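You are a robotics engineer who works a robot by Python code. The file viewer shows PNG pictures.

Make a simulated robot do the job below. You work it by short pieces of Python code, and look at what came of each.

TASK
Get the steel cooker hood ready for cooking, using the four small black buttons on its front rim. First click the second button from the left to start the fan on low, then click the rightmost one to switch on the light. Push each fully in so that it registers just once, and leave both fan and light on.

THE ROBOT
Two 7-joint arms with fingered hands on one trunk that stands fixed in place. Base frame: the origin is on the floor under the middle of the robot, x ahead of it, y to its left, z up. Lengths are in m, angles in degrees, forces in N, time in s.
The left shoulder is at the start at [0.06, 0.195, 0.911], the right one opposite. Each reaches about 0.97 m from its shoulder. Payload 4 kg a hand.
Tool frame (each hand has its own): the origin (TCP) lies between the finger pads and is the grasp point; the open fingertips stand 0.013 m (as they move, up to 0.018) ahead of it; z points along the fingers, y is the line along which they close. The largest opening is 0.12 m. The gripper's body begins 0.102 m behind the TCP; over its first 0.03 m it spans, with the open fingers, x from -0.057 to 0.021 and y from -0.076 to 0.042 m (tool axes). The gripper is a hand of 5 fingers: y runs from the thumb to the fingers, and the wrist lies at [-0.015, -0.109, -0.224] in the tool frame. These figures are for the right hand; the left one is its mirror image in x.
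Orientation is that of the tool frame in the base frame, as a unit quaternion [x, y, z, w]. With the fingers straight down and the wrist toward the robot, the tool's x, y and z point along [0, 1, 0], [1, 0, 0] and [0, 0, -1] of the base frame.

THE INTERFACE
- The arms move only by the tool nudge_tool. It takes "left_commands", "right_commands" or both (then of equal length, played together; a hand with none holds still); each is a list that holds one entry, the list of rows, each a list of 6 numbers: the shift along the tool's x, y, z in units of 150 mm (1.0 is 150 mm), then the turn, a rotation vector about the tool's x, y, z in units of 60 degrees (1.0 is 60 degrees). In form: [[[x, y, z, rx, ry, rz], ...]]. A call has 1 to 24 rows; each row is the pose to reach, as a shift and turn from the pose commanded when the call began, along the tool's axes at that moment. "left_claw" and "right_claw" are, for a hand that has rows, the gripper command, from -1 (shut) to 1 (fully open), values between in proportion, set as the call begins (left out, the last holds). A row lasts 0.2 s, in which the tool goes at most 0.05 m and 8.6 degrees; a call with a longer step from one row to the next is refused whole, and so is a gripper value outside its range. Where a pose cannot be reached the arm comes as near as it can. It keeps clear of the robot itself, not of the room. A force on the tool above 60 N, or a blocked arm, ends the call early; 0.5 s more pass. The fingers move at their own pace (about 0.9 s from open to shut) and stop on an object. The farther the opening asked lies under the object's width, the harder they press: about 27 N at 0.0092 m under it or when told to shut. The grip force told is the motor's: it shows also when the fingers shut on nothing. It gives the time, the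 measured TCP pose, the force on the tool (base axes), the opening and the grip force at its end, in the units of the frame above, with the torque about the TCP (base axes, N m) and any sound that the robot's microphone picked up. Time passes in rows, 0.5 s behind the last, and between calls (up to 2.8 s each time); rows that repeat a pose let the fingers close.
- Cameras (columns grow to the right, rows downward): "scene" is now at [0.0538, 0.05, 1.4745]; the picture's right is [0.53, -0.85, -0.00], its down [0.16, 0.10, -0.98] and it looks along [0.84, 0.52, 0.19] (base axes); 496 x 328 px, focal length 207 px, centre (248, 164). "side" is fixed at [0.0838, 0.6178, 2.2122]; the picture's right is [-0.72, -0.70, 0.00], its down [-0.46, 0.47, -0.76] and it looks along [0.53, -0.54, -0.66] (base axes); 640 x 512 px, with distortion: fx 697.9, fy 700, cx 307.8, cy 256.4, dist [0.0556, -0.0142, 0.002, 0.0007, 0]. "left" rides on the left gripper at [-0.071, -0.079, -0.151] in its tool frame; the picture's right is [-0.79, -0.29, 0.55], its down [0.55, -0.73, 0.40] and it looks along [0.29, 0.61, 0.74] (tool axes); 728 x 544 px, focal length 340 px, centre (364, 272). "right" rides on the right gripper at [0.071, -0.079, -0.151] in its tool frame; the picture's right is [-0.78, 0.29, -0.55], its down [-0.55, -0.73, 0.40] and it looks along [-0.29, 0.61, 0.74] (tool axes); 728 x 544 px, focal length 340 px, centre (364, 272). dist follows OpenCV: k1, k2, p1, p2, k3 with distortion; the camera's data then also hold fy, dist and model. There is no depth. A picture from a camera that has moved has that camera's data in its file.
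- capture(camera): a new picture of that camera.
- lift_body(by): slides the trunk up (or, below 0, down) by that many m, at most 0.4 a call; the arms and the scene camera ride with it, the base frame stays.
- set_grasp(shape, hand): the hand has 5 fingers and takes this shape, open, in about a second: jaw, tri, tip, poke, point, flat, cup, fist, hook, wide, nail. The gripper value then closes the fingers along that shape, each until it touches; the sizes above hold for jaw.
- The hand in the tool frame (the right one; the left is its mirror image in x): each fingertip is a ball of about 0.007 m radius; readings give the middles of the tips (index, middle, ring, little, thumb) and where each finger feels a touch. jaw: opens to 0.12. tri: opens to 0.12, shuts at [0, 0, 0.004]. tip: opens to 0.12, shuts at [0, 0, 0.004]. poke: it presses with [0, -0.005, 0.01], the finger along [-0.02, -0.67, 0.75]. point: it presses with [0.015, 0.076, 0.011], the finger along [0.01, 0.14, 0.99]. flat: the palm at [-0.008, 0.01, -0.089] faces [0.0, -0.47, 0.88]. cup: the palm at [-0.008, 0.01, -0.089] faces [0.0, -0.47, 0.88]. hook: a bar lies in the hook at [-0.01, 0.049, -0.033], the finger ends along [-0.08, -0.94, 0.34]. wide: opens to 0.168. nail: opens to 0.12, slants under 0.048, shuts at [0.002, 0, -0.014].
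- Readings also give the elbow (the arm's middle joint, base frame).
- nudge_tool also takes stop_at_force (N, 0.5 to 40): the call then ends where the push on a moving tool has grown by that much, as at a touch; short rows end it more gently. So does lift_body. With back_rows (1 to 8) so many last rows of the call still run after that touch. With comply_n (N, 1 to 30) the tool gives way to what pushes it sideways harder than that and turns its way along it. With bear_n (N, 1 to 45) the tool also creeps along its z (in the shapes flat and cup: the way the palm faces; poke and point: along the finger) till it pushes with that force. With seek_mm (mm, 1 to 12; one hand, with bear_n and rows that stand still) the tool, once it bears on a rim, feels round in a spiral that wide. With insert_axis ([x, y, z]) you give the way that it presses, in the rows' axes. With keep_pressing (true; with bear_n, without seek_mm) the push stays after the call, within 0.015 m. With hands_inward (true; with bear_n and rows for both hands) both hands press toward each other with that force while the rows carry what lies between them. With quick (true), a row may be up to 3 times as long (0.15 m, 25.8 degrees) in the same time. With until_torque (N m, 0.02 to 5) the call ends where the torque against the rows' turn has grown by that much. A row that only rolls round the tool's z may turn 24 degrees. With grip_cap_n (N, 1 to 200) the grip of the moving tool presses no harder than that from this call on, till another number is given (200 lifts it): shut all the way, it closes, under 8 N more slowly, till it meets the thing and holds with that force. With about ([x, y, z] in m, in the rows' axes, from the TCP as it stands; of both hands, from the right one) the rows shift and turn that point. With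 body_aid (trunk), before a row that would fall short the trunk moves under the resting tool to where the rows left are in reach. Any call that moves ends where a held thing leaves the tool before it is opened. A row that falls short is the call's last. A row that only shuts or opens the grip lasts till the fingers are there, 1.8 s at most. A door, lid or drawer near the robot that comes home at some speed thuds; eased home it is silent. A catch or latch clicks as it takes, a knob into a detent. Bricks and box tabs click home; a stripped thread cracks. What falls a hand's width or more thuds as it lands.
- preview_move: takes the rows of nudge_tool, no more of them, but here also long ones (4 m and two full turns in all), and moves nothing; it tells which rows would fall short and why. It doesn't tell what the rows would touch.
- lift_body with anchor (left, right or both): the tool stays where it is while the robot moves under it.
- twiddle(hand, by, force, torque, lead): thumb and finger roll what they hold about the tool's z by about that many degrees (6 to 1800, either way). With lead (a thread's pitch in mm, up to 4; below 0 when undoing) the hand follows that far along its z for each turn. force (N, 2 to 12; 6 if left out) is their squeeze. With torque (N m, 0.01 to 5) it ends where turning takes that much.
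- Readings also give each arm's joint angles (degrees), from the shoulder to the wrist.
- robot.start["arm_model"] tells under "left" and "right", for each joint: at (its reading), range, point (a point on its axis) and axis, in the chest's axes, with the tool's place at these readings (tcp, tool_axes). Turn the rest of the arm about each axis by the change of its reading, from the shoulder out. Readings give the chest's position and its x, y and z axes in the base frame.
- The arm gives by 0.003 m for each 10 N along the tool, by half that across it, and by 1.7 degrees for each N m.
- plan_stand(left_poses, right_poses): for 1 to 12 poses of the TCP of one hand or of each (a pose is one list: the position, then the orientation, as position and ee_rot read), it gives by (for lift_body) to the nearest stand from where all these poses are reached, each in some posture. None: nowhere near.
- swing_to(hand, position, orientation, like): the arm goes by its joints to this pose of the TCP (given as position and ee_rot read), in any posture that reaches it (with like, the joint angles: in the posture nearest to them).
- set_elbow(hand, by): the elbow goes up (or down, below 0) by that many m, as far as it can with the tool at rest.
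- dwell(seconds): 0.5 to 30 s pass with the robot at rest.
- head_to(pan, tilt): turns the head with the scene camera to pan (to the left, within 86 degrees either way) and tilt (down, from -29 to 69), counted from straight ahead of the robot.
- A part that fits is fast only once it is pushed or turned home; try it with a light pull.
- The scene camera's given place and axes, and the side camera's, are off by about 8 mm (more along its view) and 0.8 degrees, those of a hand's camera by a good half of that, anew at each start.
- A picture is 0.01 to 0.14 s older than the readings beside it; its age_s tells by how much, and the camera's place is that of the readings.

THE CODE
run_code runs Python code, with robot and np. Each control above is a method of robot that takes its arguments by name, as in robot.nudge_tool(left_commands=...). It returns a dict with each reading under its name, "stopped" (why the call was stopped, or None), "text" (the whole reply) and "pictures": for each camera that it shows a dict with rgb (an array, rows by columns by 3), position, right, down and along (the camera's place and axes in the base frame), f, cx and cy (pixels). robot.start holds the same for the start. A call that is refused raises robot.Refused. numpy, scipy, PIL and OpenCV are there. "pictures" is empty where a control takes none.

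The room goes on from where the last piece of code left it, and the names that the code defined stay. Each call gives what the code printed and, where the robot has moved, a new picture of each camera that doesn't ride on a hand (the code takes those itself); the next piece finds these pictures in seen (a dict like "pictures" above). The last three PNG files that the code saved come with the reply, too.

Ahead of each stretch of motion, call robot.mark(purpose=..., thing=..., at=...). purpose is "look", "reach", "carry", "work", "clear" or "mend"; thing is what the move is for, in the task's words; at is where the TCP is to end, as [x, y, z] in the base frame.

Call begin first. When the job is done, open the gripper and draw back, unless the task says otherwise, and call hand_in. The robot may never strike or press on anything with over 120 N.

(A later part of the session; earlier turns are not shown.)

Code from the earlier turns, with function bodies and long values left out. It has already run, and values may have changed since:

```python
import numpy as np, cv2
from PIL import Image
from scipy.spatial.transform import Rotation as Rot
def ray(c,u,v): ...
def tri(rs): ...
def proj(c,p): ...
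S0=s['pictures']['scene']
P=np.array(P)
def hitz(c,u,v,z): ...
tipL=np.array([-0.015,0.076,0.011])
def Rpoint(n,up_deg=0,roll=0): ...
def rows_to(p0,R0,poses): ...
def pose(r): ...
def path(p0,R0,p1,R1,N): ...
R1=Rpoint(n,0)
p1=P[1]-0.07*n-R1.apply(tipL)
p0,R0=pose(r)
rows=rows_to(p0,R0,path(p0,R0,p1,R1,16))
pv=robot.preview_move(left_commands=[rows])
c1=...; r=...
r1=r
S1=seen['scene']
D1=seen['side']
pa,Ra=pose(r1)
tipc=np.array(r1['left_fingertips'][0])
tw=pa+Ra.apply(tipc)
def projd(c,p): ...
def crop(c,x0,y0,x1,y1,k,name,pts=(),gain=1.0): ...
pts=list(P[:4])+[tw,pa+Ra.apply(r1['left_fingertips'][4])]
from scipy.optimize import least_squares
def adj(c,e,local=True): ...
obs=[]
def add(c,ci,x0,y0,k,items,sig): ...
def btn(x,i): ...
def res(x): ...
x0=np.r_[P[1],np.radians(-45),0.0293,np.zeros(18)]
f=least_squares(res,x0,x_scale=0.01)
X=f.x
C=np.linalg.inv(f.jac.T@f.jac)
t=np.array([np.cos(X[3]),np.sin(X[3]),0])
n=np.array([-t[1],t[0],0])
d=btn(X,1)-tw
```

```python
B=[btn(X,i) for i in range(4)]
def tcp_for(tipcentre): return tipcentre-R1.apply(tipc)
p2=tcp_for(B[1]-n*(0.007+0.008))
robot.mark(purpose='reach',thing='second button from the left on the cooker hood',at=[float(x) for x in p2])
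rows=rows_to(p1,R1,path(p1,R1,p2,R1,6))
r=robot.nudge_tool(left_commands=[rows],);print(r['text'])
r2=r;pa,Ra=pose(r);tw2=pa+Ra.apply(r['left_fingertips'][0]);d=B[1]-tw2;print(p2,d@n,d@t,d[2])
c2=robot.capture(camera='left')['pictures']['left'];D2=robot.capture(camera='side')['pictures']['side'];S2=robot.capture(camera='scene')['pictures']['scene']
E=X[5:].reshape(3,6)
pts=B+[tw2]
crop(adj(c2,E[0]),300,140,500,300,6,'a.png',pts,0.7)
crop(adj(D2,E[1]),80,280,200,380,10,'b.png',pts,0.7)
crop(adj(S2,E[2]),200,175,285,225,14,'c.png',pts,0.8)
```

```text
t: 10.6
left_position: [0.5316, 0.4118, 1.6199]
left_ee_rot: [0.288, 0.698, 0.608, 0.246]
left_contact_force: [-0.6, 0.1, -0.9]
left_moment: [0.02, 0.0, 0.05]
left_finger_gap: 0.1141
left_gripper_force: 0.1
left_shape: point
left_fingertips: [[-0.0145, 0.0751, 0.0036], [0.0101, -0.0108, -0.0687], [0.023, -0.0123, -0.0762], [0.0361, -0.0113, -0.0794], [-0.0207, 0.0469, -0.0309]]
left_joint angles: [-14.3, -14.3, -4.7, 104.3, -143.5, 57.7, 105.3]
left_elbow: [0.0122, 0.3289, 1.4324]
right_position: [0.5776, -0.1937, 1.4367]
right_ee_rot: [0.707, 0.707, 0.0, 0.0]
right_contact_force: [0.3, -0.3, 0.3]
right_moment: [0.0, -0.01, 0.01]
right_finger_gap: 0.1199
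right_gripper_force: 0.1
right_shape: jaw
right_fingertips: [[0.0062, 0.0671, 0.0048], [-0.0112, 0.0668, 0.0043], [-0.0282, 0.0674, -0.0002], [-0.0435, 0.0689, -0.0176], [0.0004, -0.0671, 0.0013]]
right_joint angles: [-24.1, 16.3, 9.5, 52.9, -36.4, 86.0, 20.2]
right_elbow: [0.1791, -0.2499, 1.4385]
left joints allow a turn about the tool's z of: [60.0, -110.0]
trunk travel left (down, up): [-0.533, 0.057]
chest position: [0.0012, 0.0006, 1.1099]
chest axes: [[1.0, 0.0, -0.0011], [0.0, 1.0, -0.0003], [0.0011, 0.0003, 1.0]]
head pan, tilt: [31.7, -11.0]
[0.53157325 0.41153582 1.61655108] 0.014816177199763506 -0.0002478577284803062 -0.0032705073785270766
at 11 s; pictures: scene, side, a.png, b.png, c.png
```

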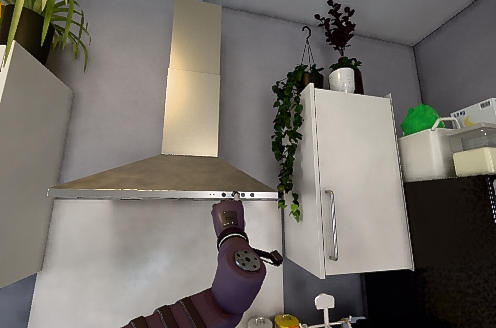

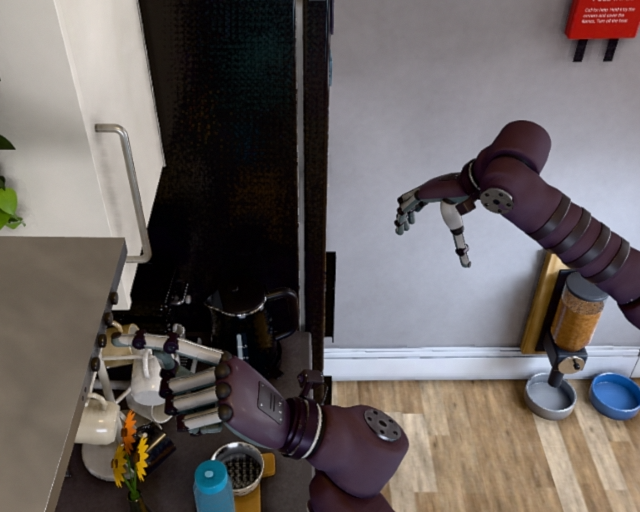

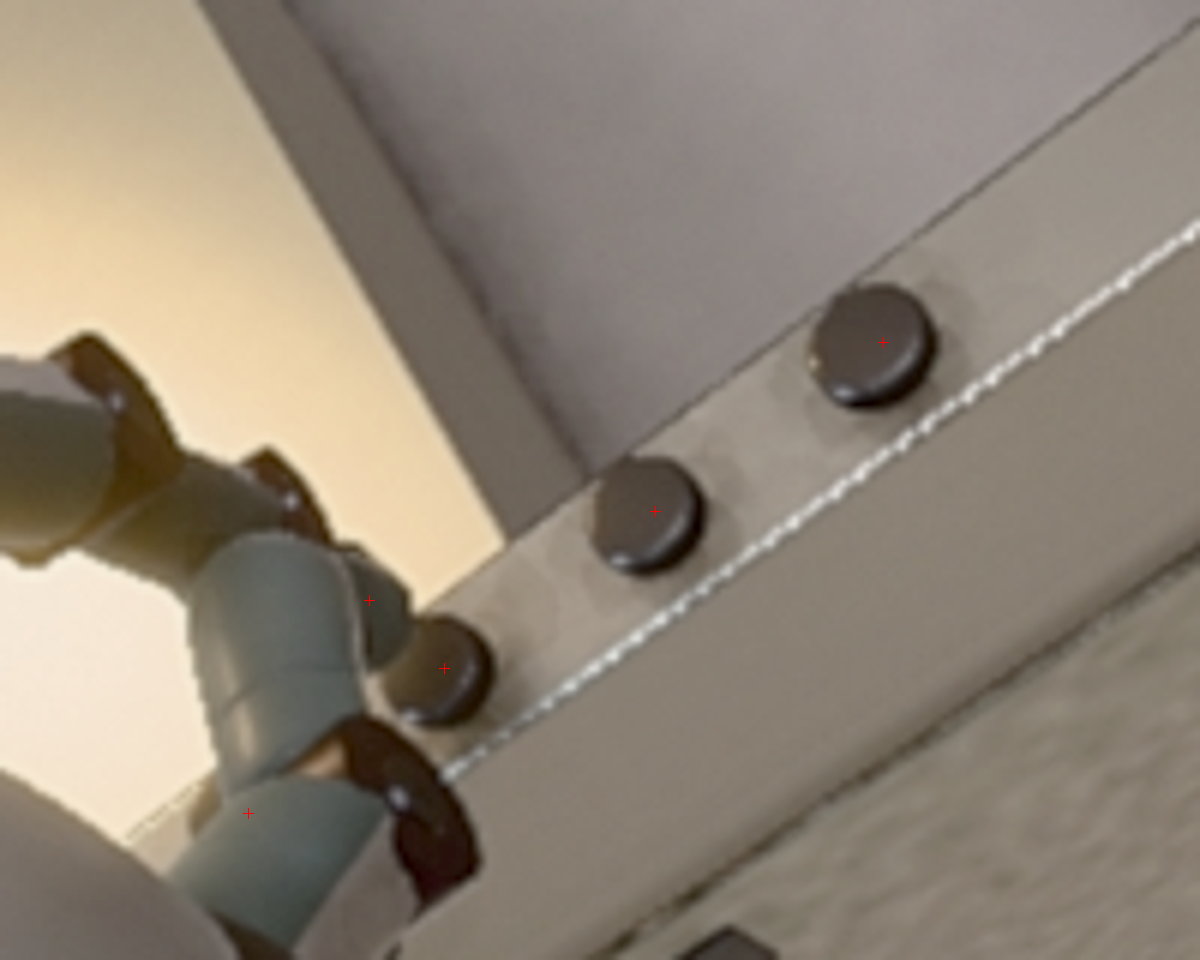

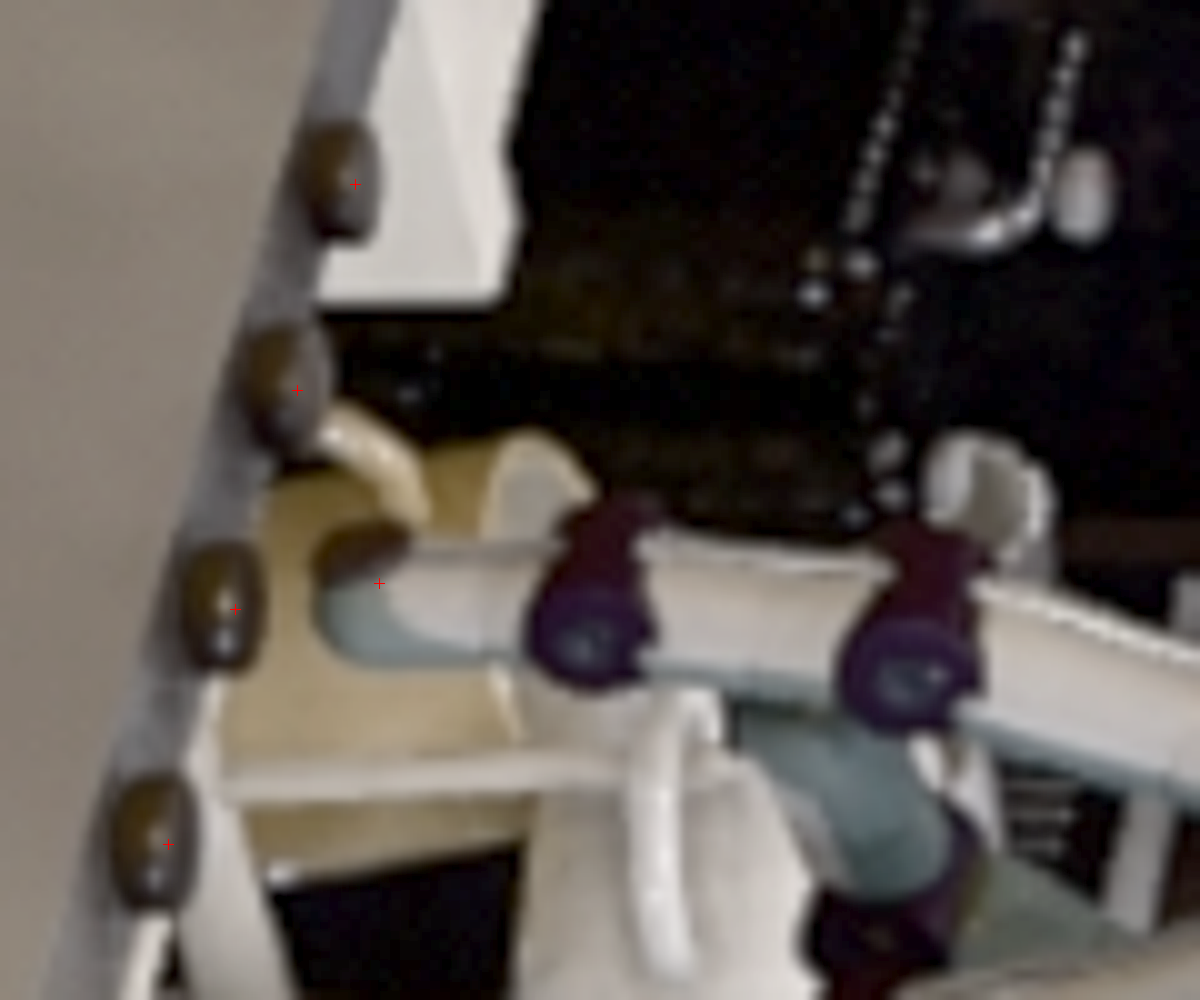

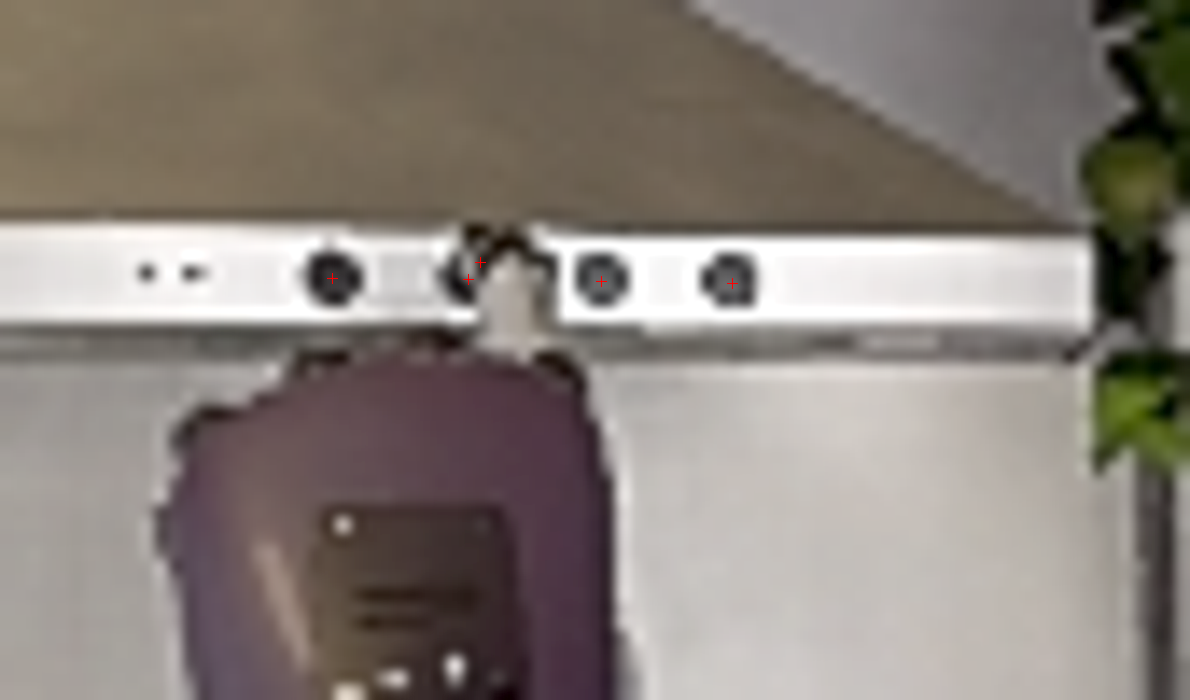

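```python
def press(r,b,thing,force=10):
    pa,Ra=pose(r);tw=pa+Ra.apply(r['left_fingertips'][0]);d=b-tw
    gap=d@n-0.007;lat=d-n*(d@n)
    ds=[gap*0.35,gap*0.65,gap-0.001]+[gap+0.001*i for i in range(0,14)]
    ws=[0.55,0.9,1]+[1]*14
    poses=[(pa+n*a+lat*w,Ra) for a,w in zip(ds,ws)]
    last=poses[-1][0]
    poses+=[(last-n*a,Ra) for a in (0.006,0.014,0.020)]
    robot.mark(purpose='work',thing=thing,at=[float(x) for x in pa+lat+n*(gap+0.004)])
    return robot.nudge_tool(left_commands=[rows_to(pa,Ra,poses)],stop_at_force=force,back_rows=3)
r=press(r2,B[1],'second button from the left (fan on low)');print(r['text']);r3=r
pa,Ra=pose(r);tw3=pa+Ra.apply(r['left_fingertips'][0]);d=B[1]-tw3;print(d@n,d@t,d[2])
c3=robot.capture(camera='left')['pictures']['left'];D3=robot.capture(camera='side')['pictures']['side'];S3=robot.capture(camera='scene')['pictures']['scene']
crop(adj(c3,E[0]),260,140,520,340,5,'a.png',[],0.7)
crop(adj(D3,E[1]),60,280,200,420,7,'b.png',[],0.7)
crop(adj(S3,E[2]),200,175,285,225,14,'c.png',[],1)
```

```text
t: 15.0
left_position: [0.5247, 0.4078, 1.6139]
left_ee_rot: [0.288, 0.697, 0.608, 0.248]
left_contact_force: [-0.4, -0.6, -0.3]
left_moment: [0.0, -0.01, 0.02]
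left_finger_gap: 0.0001
left_gripper_force: 0.2
left_shape: point
left_fingertips: [[-0.0146, 0.0749, 0.0049], [0.0101, -0.0108, -0.0687], [0.023, -0.0123, -0.0762], [0.0361, -0.0113, -0.0794], [-0.0207, 0.0469, -0.0309]]
left_joint angles: [-14.5, -15.3, -4.4, 106.1, -143.8, 58.7, 105.8]
left_elbow: [0.0059, 0.33, 1.4328]
right_position: [0.5779, -0.1937, 1.4365]
right_ee_rot: [0.707, 0.707, 0.0, 0.0]
right_contact_force: [-0.6, 1.0, -0.3]
right_moment: [-0.02, -0.04, -0.01]
right_finger_gap: 0.1199
right_gripper_force: 0.1
right_shape: jaw
right_fingertips: [[0.0062, 0.0671, 0.0048], [-0.0112, 0.0668, 0.0043], [-0.0282, 0.0674, -0.0002], [-0.0435, 0.0689, -0.0176], [0.0004, -0.0671, 0.0013]]
right_joint angles: [-24.1, 16.3, 9.5, 52.9, -36.4, 86.0, 20.2]
right_elbow: [0.1791, -0.2499, 1.4385]
left joints allow a turn about the tool's z of: [60.0, -110.0]
a touch in row 14; it went on from row 18
trunk travel left (down, up): [-0.532, 0.058]
chest position: [0.0012, 0.0006, 1.1099]
chest axes: [[1.0, 0.0, -0.0011], [0.0, 1.0, -0.0003], [0.0011, 0.0003, 1.0]]
head pan, tilt: [31.7, -11.0]
heard: click
0.021485979657041042 0.001825124352374818 0.0030398236225412933
at 15 s; pictures: scene, side, a.png, b.png, c.png
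```

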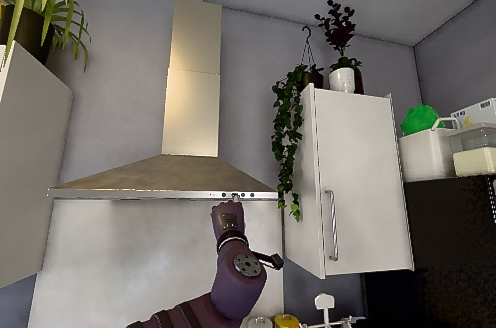

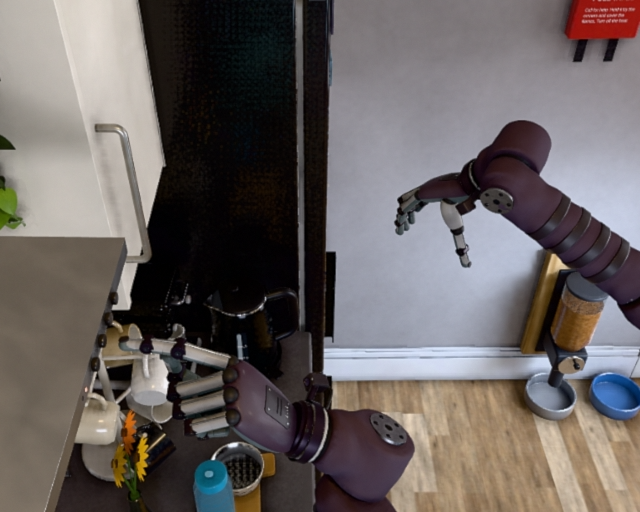

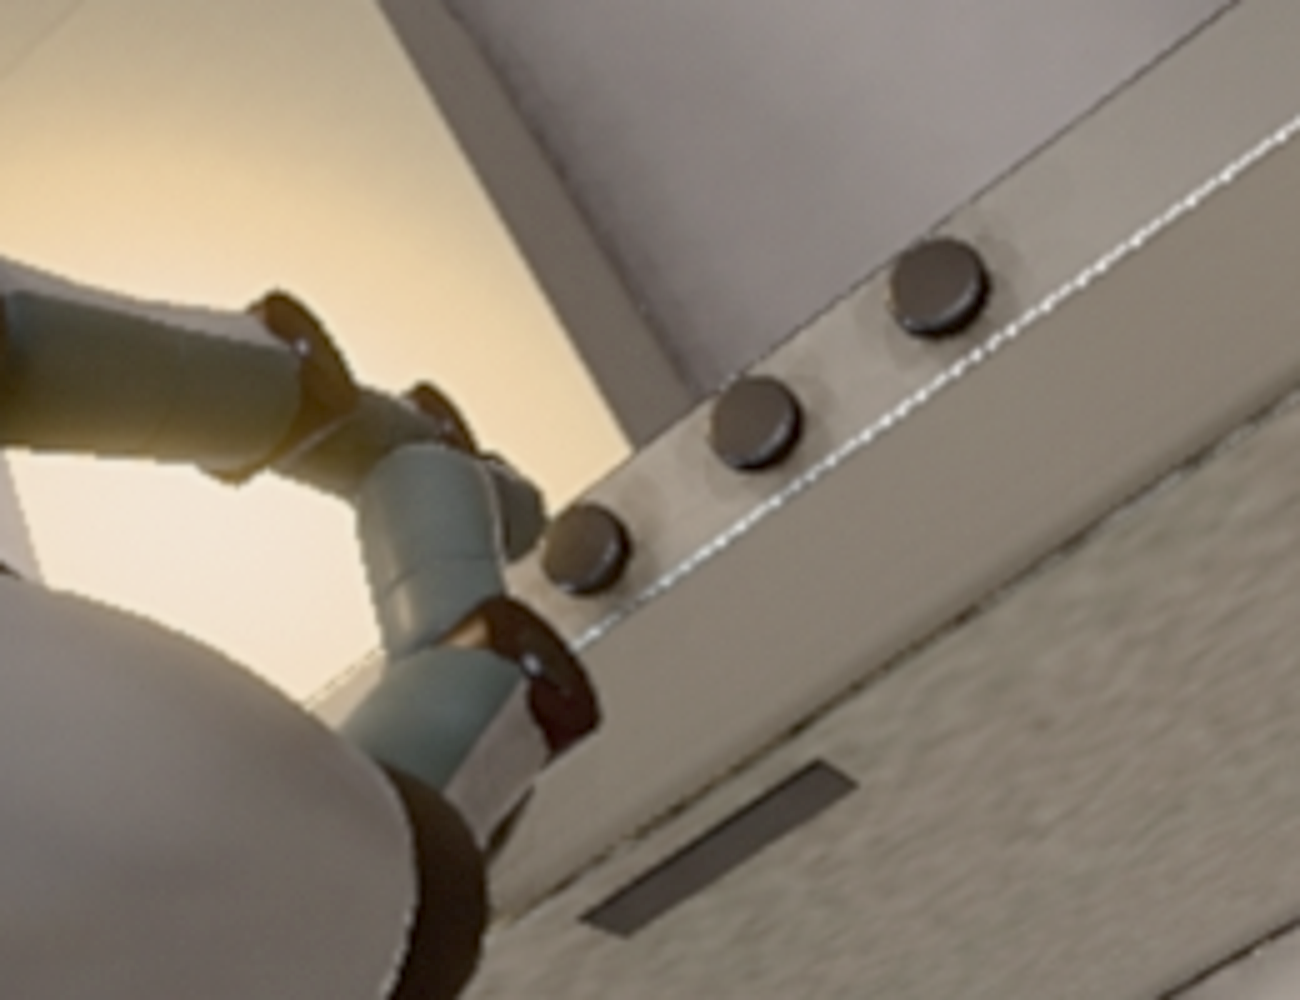

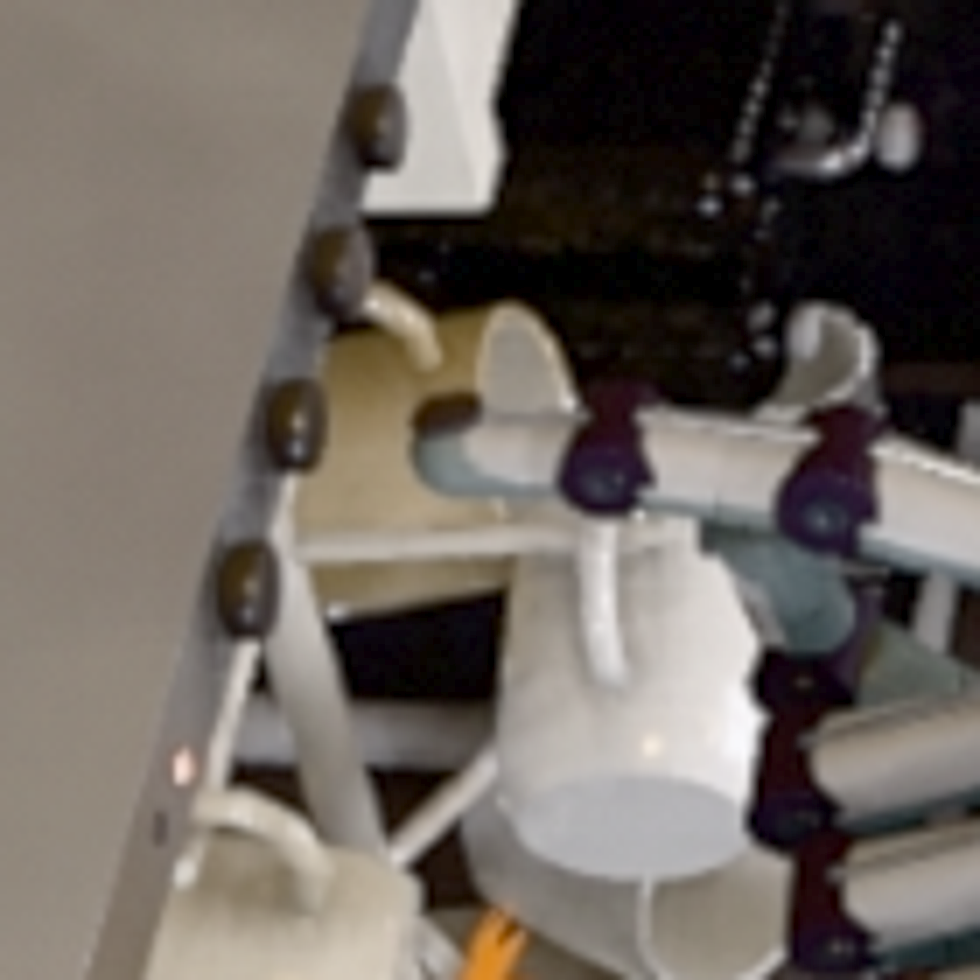

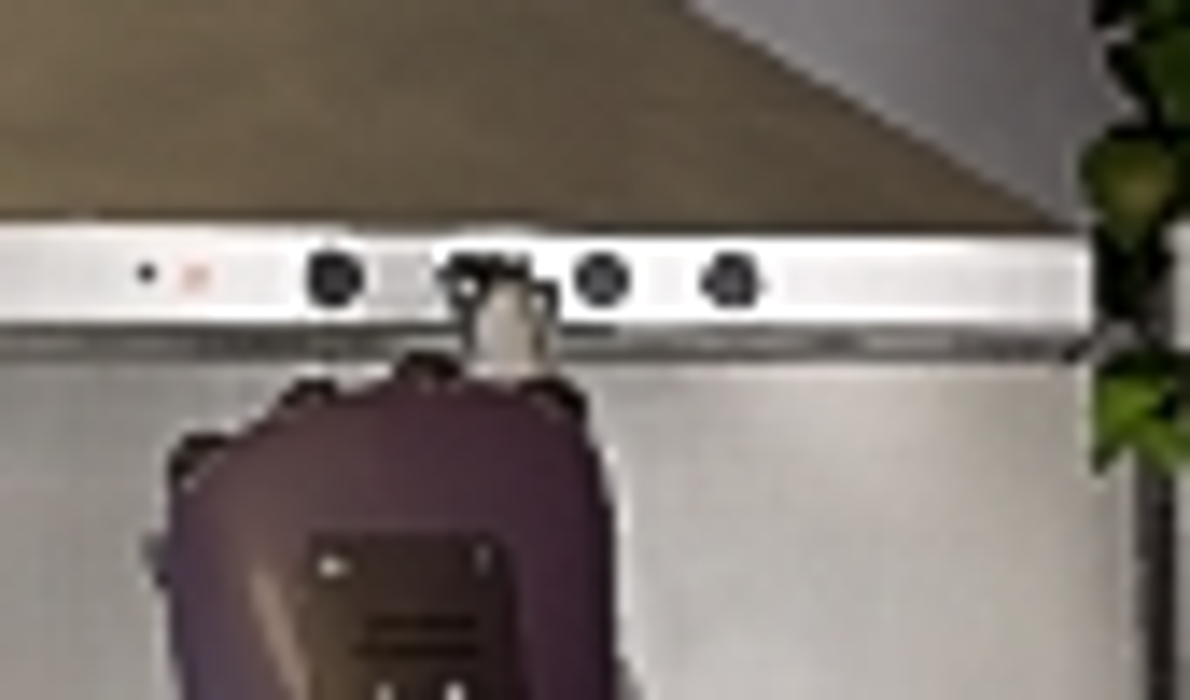

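```python
pa,Ra=pose(r3);tipc=np.array(r3['left_fingertips'][0])
p4=tcp_for(B[3]-n*0.015)
robot.mark(purpose='reach',thing='rightmost button on the cooker hood (light)',at=[float(x) for x in p4])
ps=path(pa,Ra,p4,R1,6)
dn=(p4-pa)@n
ps=[(p-n*((p-pa)@n)+n*dn*((i+1)/6)**3,R) for i,(p,R) in enumerate(ps)]
r=robot.nudge_tool(left_commands=[rows_to(pa,Ra,ps)]);print(r['text']);r4=r
pa,Ra=pose(r);tw4=pa+Ra.apply(r['left_fingertips'][0]);d=B[3]-tw4;print(d@n,d@t,d[2])
c4=robot.capture(camera='left')['pictures']['left'];D4=robot.capture(camera='side')['pictures']['side']
pts=B+[tw4]
Image.fromarray(c4['rgb']).save('c.png')
crop(adj(c4,E[0]),280,180,460,330,6,'a.png',pts,0.7)
crop(adj(D4,E[1]),70,260,200,410,7,'b.png',pts,0.7)
```

```text
t: 16.6
left_position: [0.5714, 0.3672, 1.6187]
left_ee_rot: [0.281, 0.702, 0.607, 0.246]
left_contact_force: [-1.0, -0.4, 0.0]
left_moment: [-0.03, 0.0, 0.0]
left_finger_gap: 0.0001
left_gripper_force: 0.0
left_shape: point
left_fingertips: [[-0.0146, 0.0749, 0.0049], [0.0101, -0.0108, -0.0687], [0.023, -0.0123, -0.0762], [0.0361, -0.0113, -0.0794], [-0.0207, 0.0469, -0.0309]]
left_joint angles: [-15.7, -5.9, -1.2, 99.3, -141.0, 64.0, 103.6]
left_elbow: [0.0609, 0.3189, 1.4412]
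right_position: [0.5779, -0.1938, 1.4366]
right_ee_rot: [0.707, 0.707, 0.0, 0.0]
right_contact_force: [-0.8, 0.8, 0.4]
right_moment: [0.01, 0.0, 0.0]
right_finger_gap: 0.1199
right_gripper_force: 0.1
right_shape: jaw
right_fingertips: [[0.0062, 0.0671, 0.0048], [-0.0112, 0.0668, 0.0043], [-0.0282, 0.0674, -0.0002], [-0.0435, 0.0689, -0.0176], [0.0004, -0.0671, 0.0013]]
right_joint angles: [-24.1, 16.2, 9.5, 53.0, -36.4, 86.0, 20.2]
right_elbow: [0.1791, -0.2499, 1.4385]
left joints allow a turn about the tool's z of: [50.0, -110.0]
trunk travel left (down, up): [-0.532, 0.058]
chest position: [0.0015, 0.0004, 1.1099]
chest axes: [[1.0, 0.0, -0.0014], [0.0, 1.0, -0.0002], [0.0014, 0.0002, 1.0]]
head pan, tilt: [31.7, -11.0]
0.01648264932334715 0.0010235787338502887 -0.001808852358037738
at 17 s; pictures: scene, side, c.png, a.png, b.png
```

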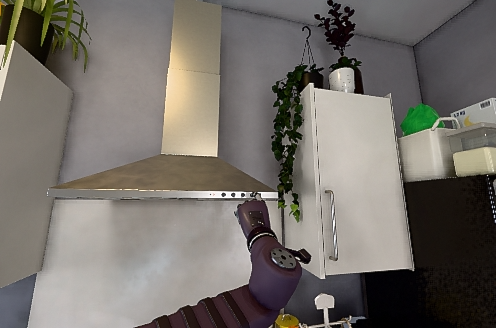

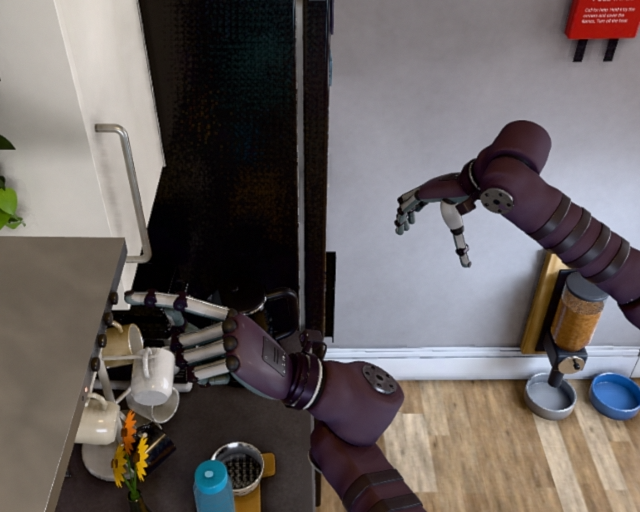

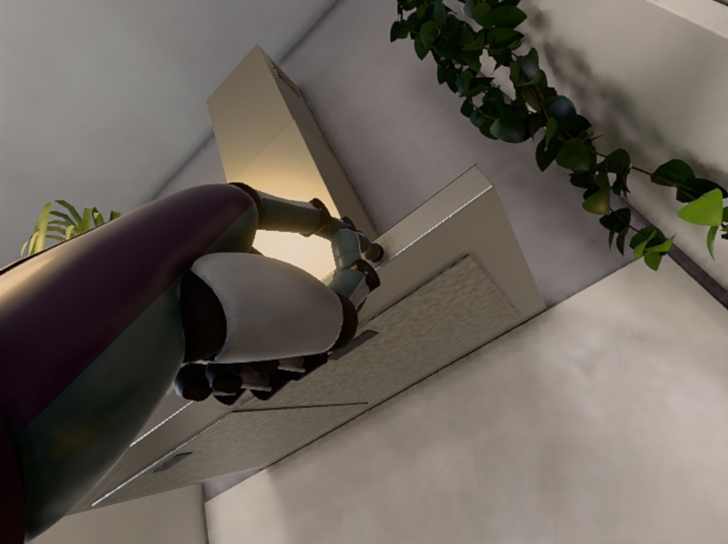

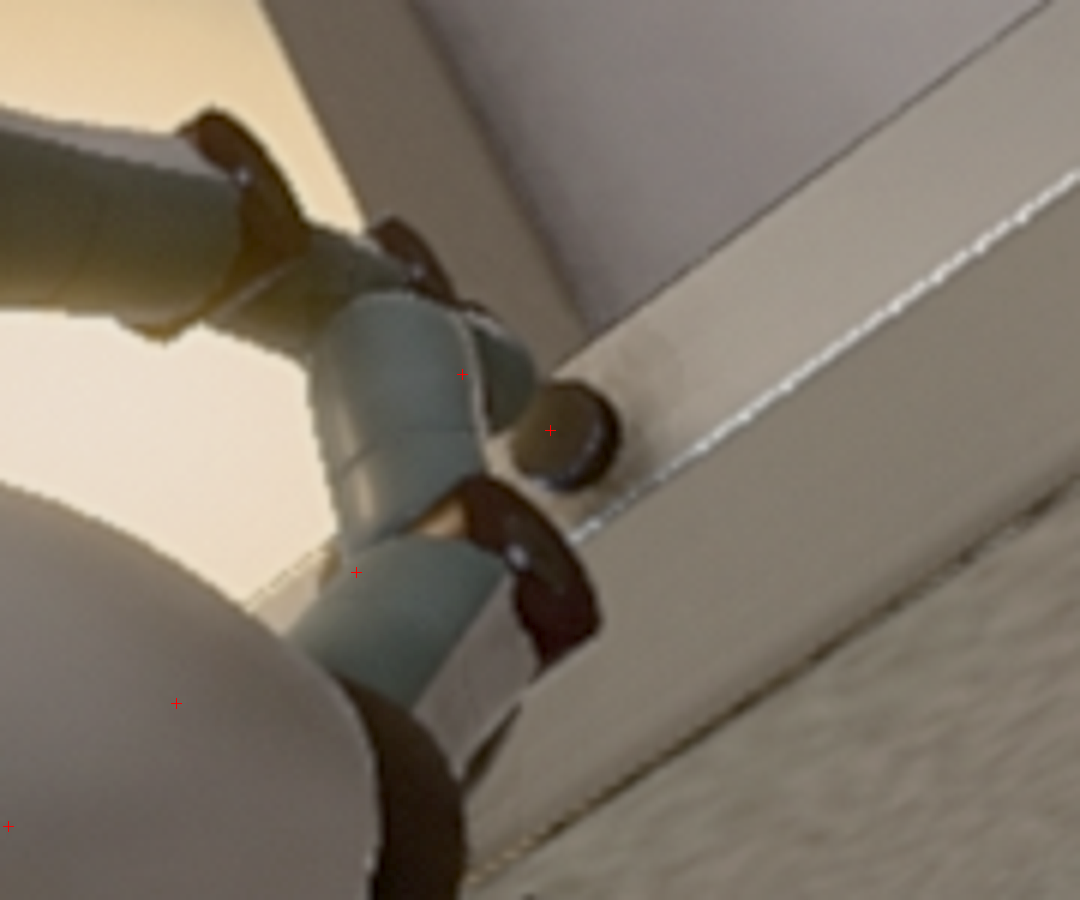

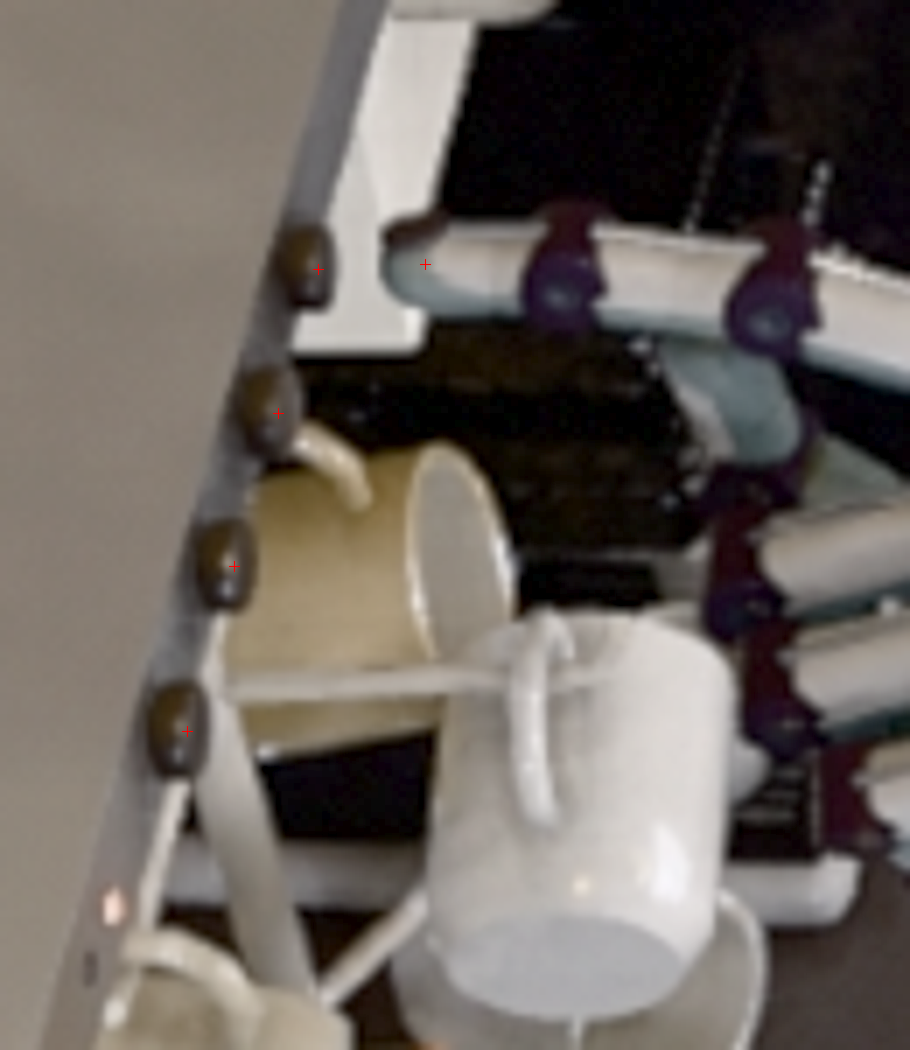

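```python
r=press(r4,B[3],'rightmost button (light)');print(r['text']);r5=r
pa,Ra=pose(r);tw5=pa+Ra.apply(r['left_fingertips'][0]);d=B[3]-tw5;print(d@n,d@t,d[2])
c5=robot.capture(camera='left')['pictures']['left'];D5=robot.capture(camera='side')['pictures']['side'];S5=robot.capture(camera='scene')['pictures']['scene']
Image.fromarray(c5['rgb']).save('a.png')
crop(adj(D5,E[1]),60,270,200,420,6,'b.png',[],0.7)
crop(adj(S5,E[2]),200,175,285,225,14,'c.png',[],1)
```

```text
t: 21.6
left_position: [0.5715, 0.3638, 1.616]
left_ee_rot: [0.283, 0.7, 0.608, 0.246]
left_contact_force: [0.0, -0.1, 0.3]
left_moment: [-0.01, -0.01, 0.05]
left_finger_gap: 0.0001
left_gripper_force: 0.1
left_shape: point
left_fingertips: [[-0.0161, 0.075, 0.0042], [0.0101, -0.0108, -0.0687], [0.023, -0.0123, -0.0762], [0.0361, -0.0113, -0.0794], [-0.0207, 0.0469, -0.0309]]
left_joint angles: [-15.6, -6.1, -1.1, 99.9, -141.3, 64.1, 103.8]
left_elbow: [0.0604, 0.3151, 1.4408]
right_position: [0.5779, -0.1938, 1.4366]
right_ee_rot: [0.707, 0.707, 0.0, 0.0]
right_contact_force: [-0.8, -0.4, 0.0]
right_moment: [0.0, -0.02, -0.01]
right_finger_gap: 0.1199
right_gripper_force: 0.1
right_shape: jaw
right_fingertips: [[0.0062, 0.0671, 0.0048], [-0.0112, 0.0668, 0.0043], [-0.0282, 0.0674, -0.0002], [-0.0435, 0.0689, -0.0176], [0.0004, -0.0671, 0.0013]]
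right_joint angles: [-24.1, 16.2, 9.5, 53.0, -36.4, 86.0, 20.2]
right_elbow: [0.1791, -0.2499, 1.4385]
left joints allow a turn about the tool's z of: [50.0, -110.0]
a touch in row 17; it went on from row 18
trunk travel left (down, up): [-0.532, 0.058]
chest position: [0.0015, 0.0005, 1.1099]
chest axes: [[1.0, 0.0, -0.0014], [0.0, 1.0, -0.0002], [0.0014, 0.0002, 1.0]]
head pan, tilt: [31.7, -11.0]
heard: click
0.019715108890898354 -0.003318186096478457 0.0007071362555075567
at 22 s; pictures: scene, side, a.png, b.png, c.png
```

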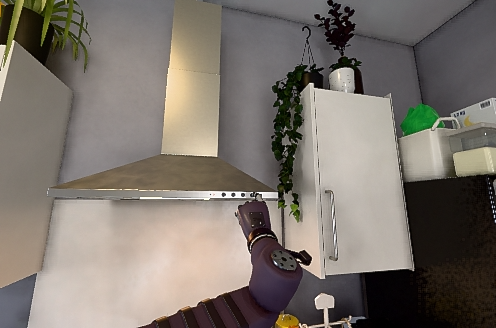

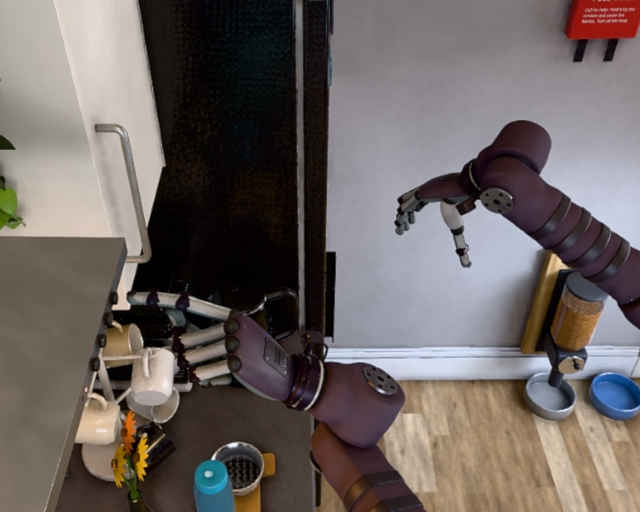

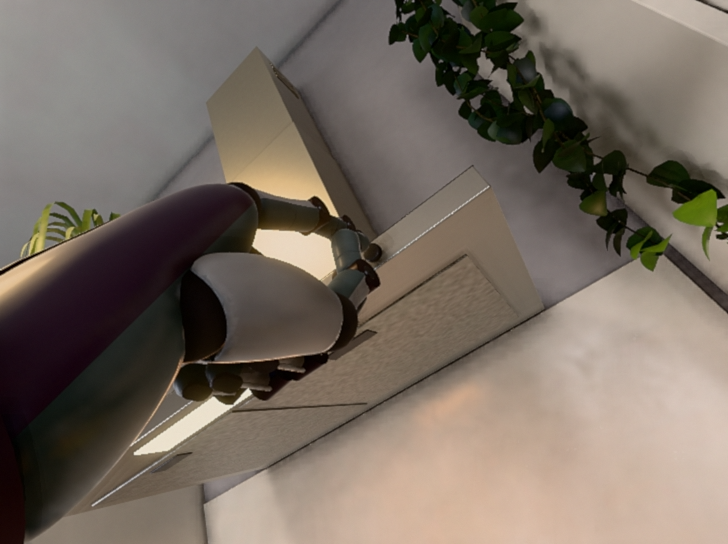

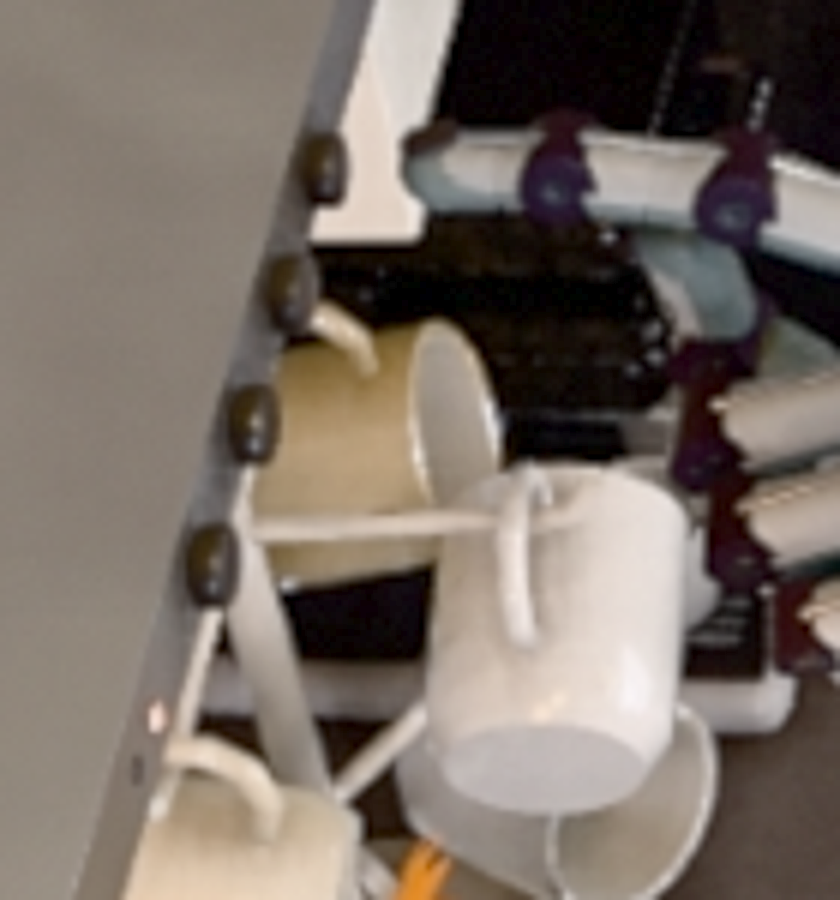

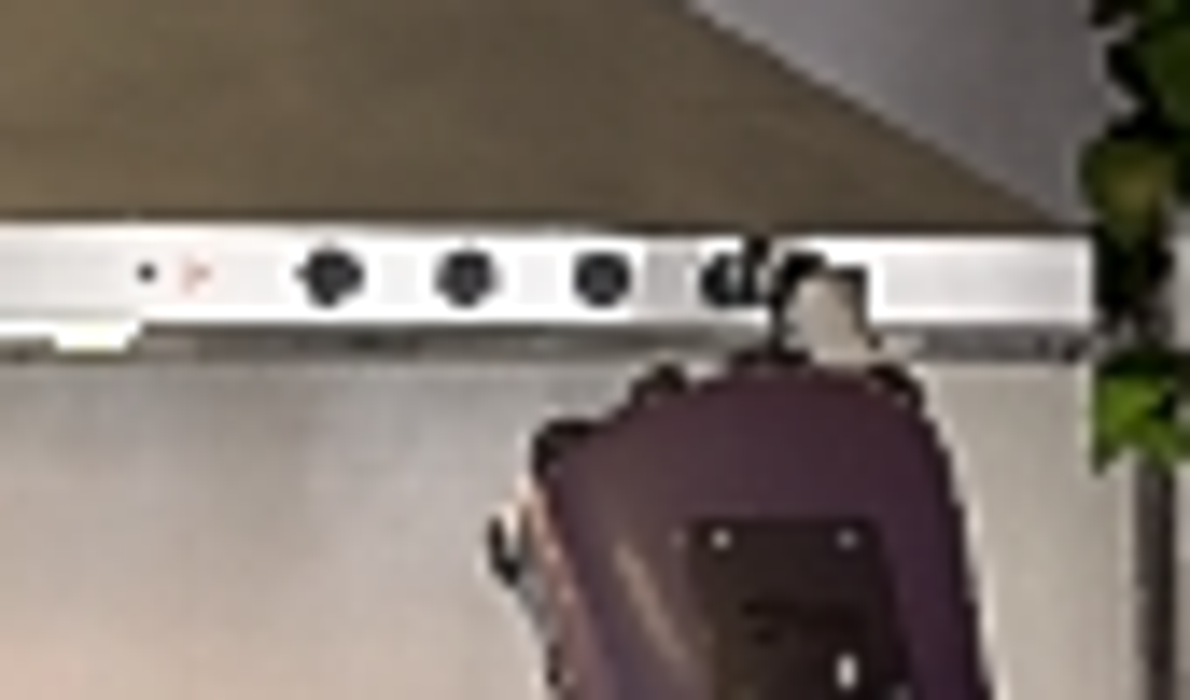

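```python
pa,Ra=pose(r5)
p6=pa-n*0.14+np.array([0,0,-0.07])
rows=rows_to(pa,Ra,path(pa,Ra,p6,Ra,8))
pv=robot.preview_move(left_commands=[rows]);print(pv['text'])
if 'every row is in reach' in pv['text']:
    robot.mark(purpose='clear',thing='cooker hood buttons',at=[float(x) for x in p6])
    r=robot.nudge_tool(left_commands=[rows],left_claw=1);print(r['text'])
    c6=robot.capture(camera='left')['pictures']['left'];S6=robot.capture(camera='scene')['pictures']['scene'];D6=robot.capture(camera='side')['pictures']['side']
    Image.fromarray(c6['rgb']).save('a.png')
    crop(S6,130,170,290,230,8,'b.png',[],1)
    crop(D6,60,270,200,420,5,'c.png',[],0.8)
```

```text
every row is in reach
left fingertips at the last pose, as now bent (base frame): [[0.492, 0.265, 1.62], [0.416, 0.222, 1.545], [0.402, 0.226, 1.544], [0.39, 0.232, 1.546], [0.469, 0.233, 1.597]]
t: 23.8
left_position: [0.4711, 0.2648, 1.546]
left_ee_rot: [0.283, 0.699, 0.608, 0.247]
left_contact_force: [-0.4, 0.2, -0.3]
left_moment: [-0.02, 0.01, 0.01]
left_finger_gap: 0.0001
left_gripper_force: 0.1
left_shape: point
left_fingertips: [[-0.0161, 0.075, 0.0042], [0.0101, -0.0108, -0.0687], [0.023, -0.0123, -0.0762], [0.0361, -0.0113, -0.0794], [-0.0207, 0.0469, -0.0309]]
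left_joint angles: [-21.8, -15.0, 9.1, 124.5, -135.3, 85.7, 102.7]
left_elbow: [0.0063, 0.3252, 1.4331]
right_position: [0.578, -0.1939, 1.4364]
right_ee_rot: [0.707, 0.707, 0.0, 0.0]
right_contact_force: [0.0, 0.6, 0.2]
right_moment: [0.0, 0.02, 0.01]
right_finger_gap: 0.1199
right_gripper_force: 0.1
right_shape: jaw
right_fingertips: [[0.0062, 0.0671, 0.0048], [-0.0112, 0.0668, 0.0043], [-0.0282, 0.0674, -0.0002], [-0.0435, 0.0689, -0.0176], [0.0004, -0.0671, 0.0013]]
right_joint angles: [-24.1, 16.3, 9.5, 52.9, -36.4, 86.0, 20.2]
right_elbow: [0.1815, -0.246, 1.4361]
left joints allow a turn about the tool's z of: [190.0, -40.0]
trunk travel left (down, up): [-0.532, 0.058]
chest position: [0.0012, 0.0003, 1.1099]
chest axes: [[1.0, 0.0, -0.0011], [0.0, 1.0, -0.0001], [0.0011, 0.0001, 1.0]]
head pan, tilt: [31.7, -11.0]
at 24 s; pictures: scene, side, a.png, b.png, c.png
```

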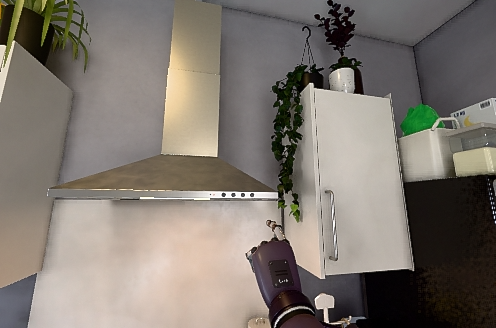

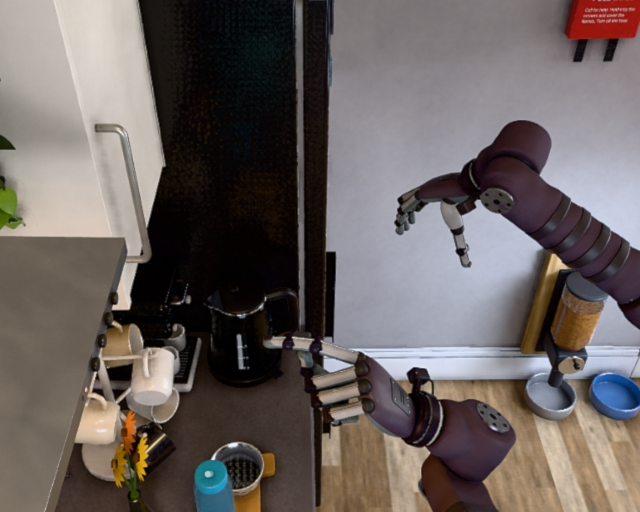

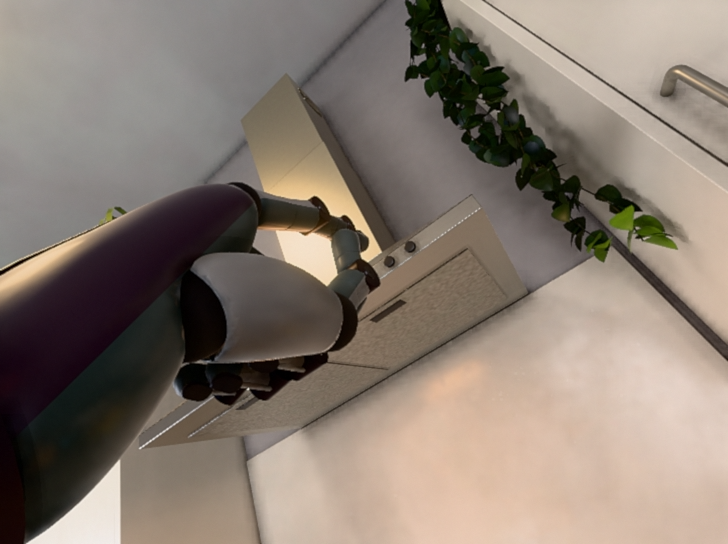

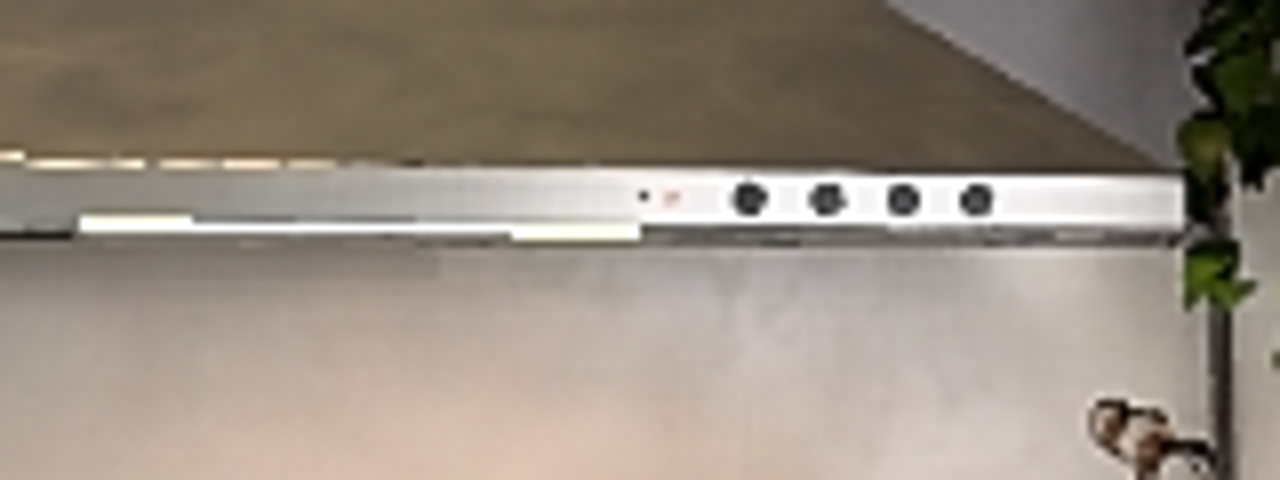

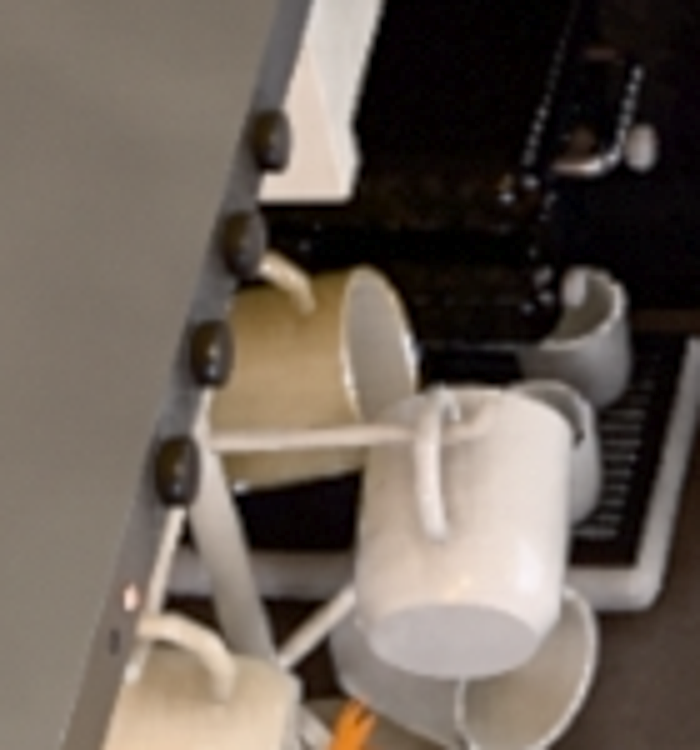

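```python
r=robot.set_grasp(shape='jaw',hand='left');print(r['left_finger_gap'],r['left_contact_force'],r['stopped'])
S7=robot.capture(camera='scene')['pictures']['scene'];crop(S7,130,170,290,230,8,'b.png',[],1)
```

```text
0.1105 [0.1, -0.1, 0.2] None
at 25 s; pictures: scene, side, b.png
```

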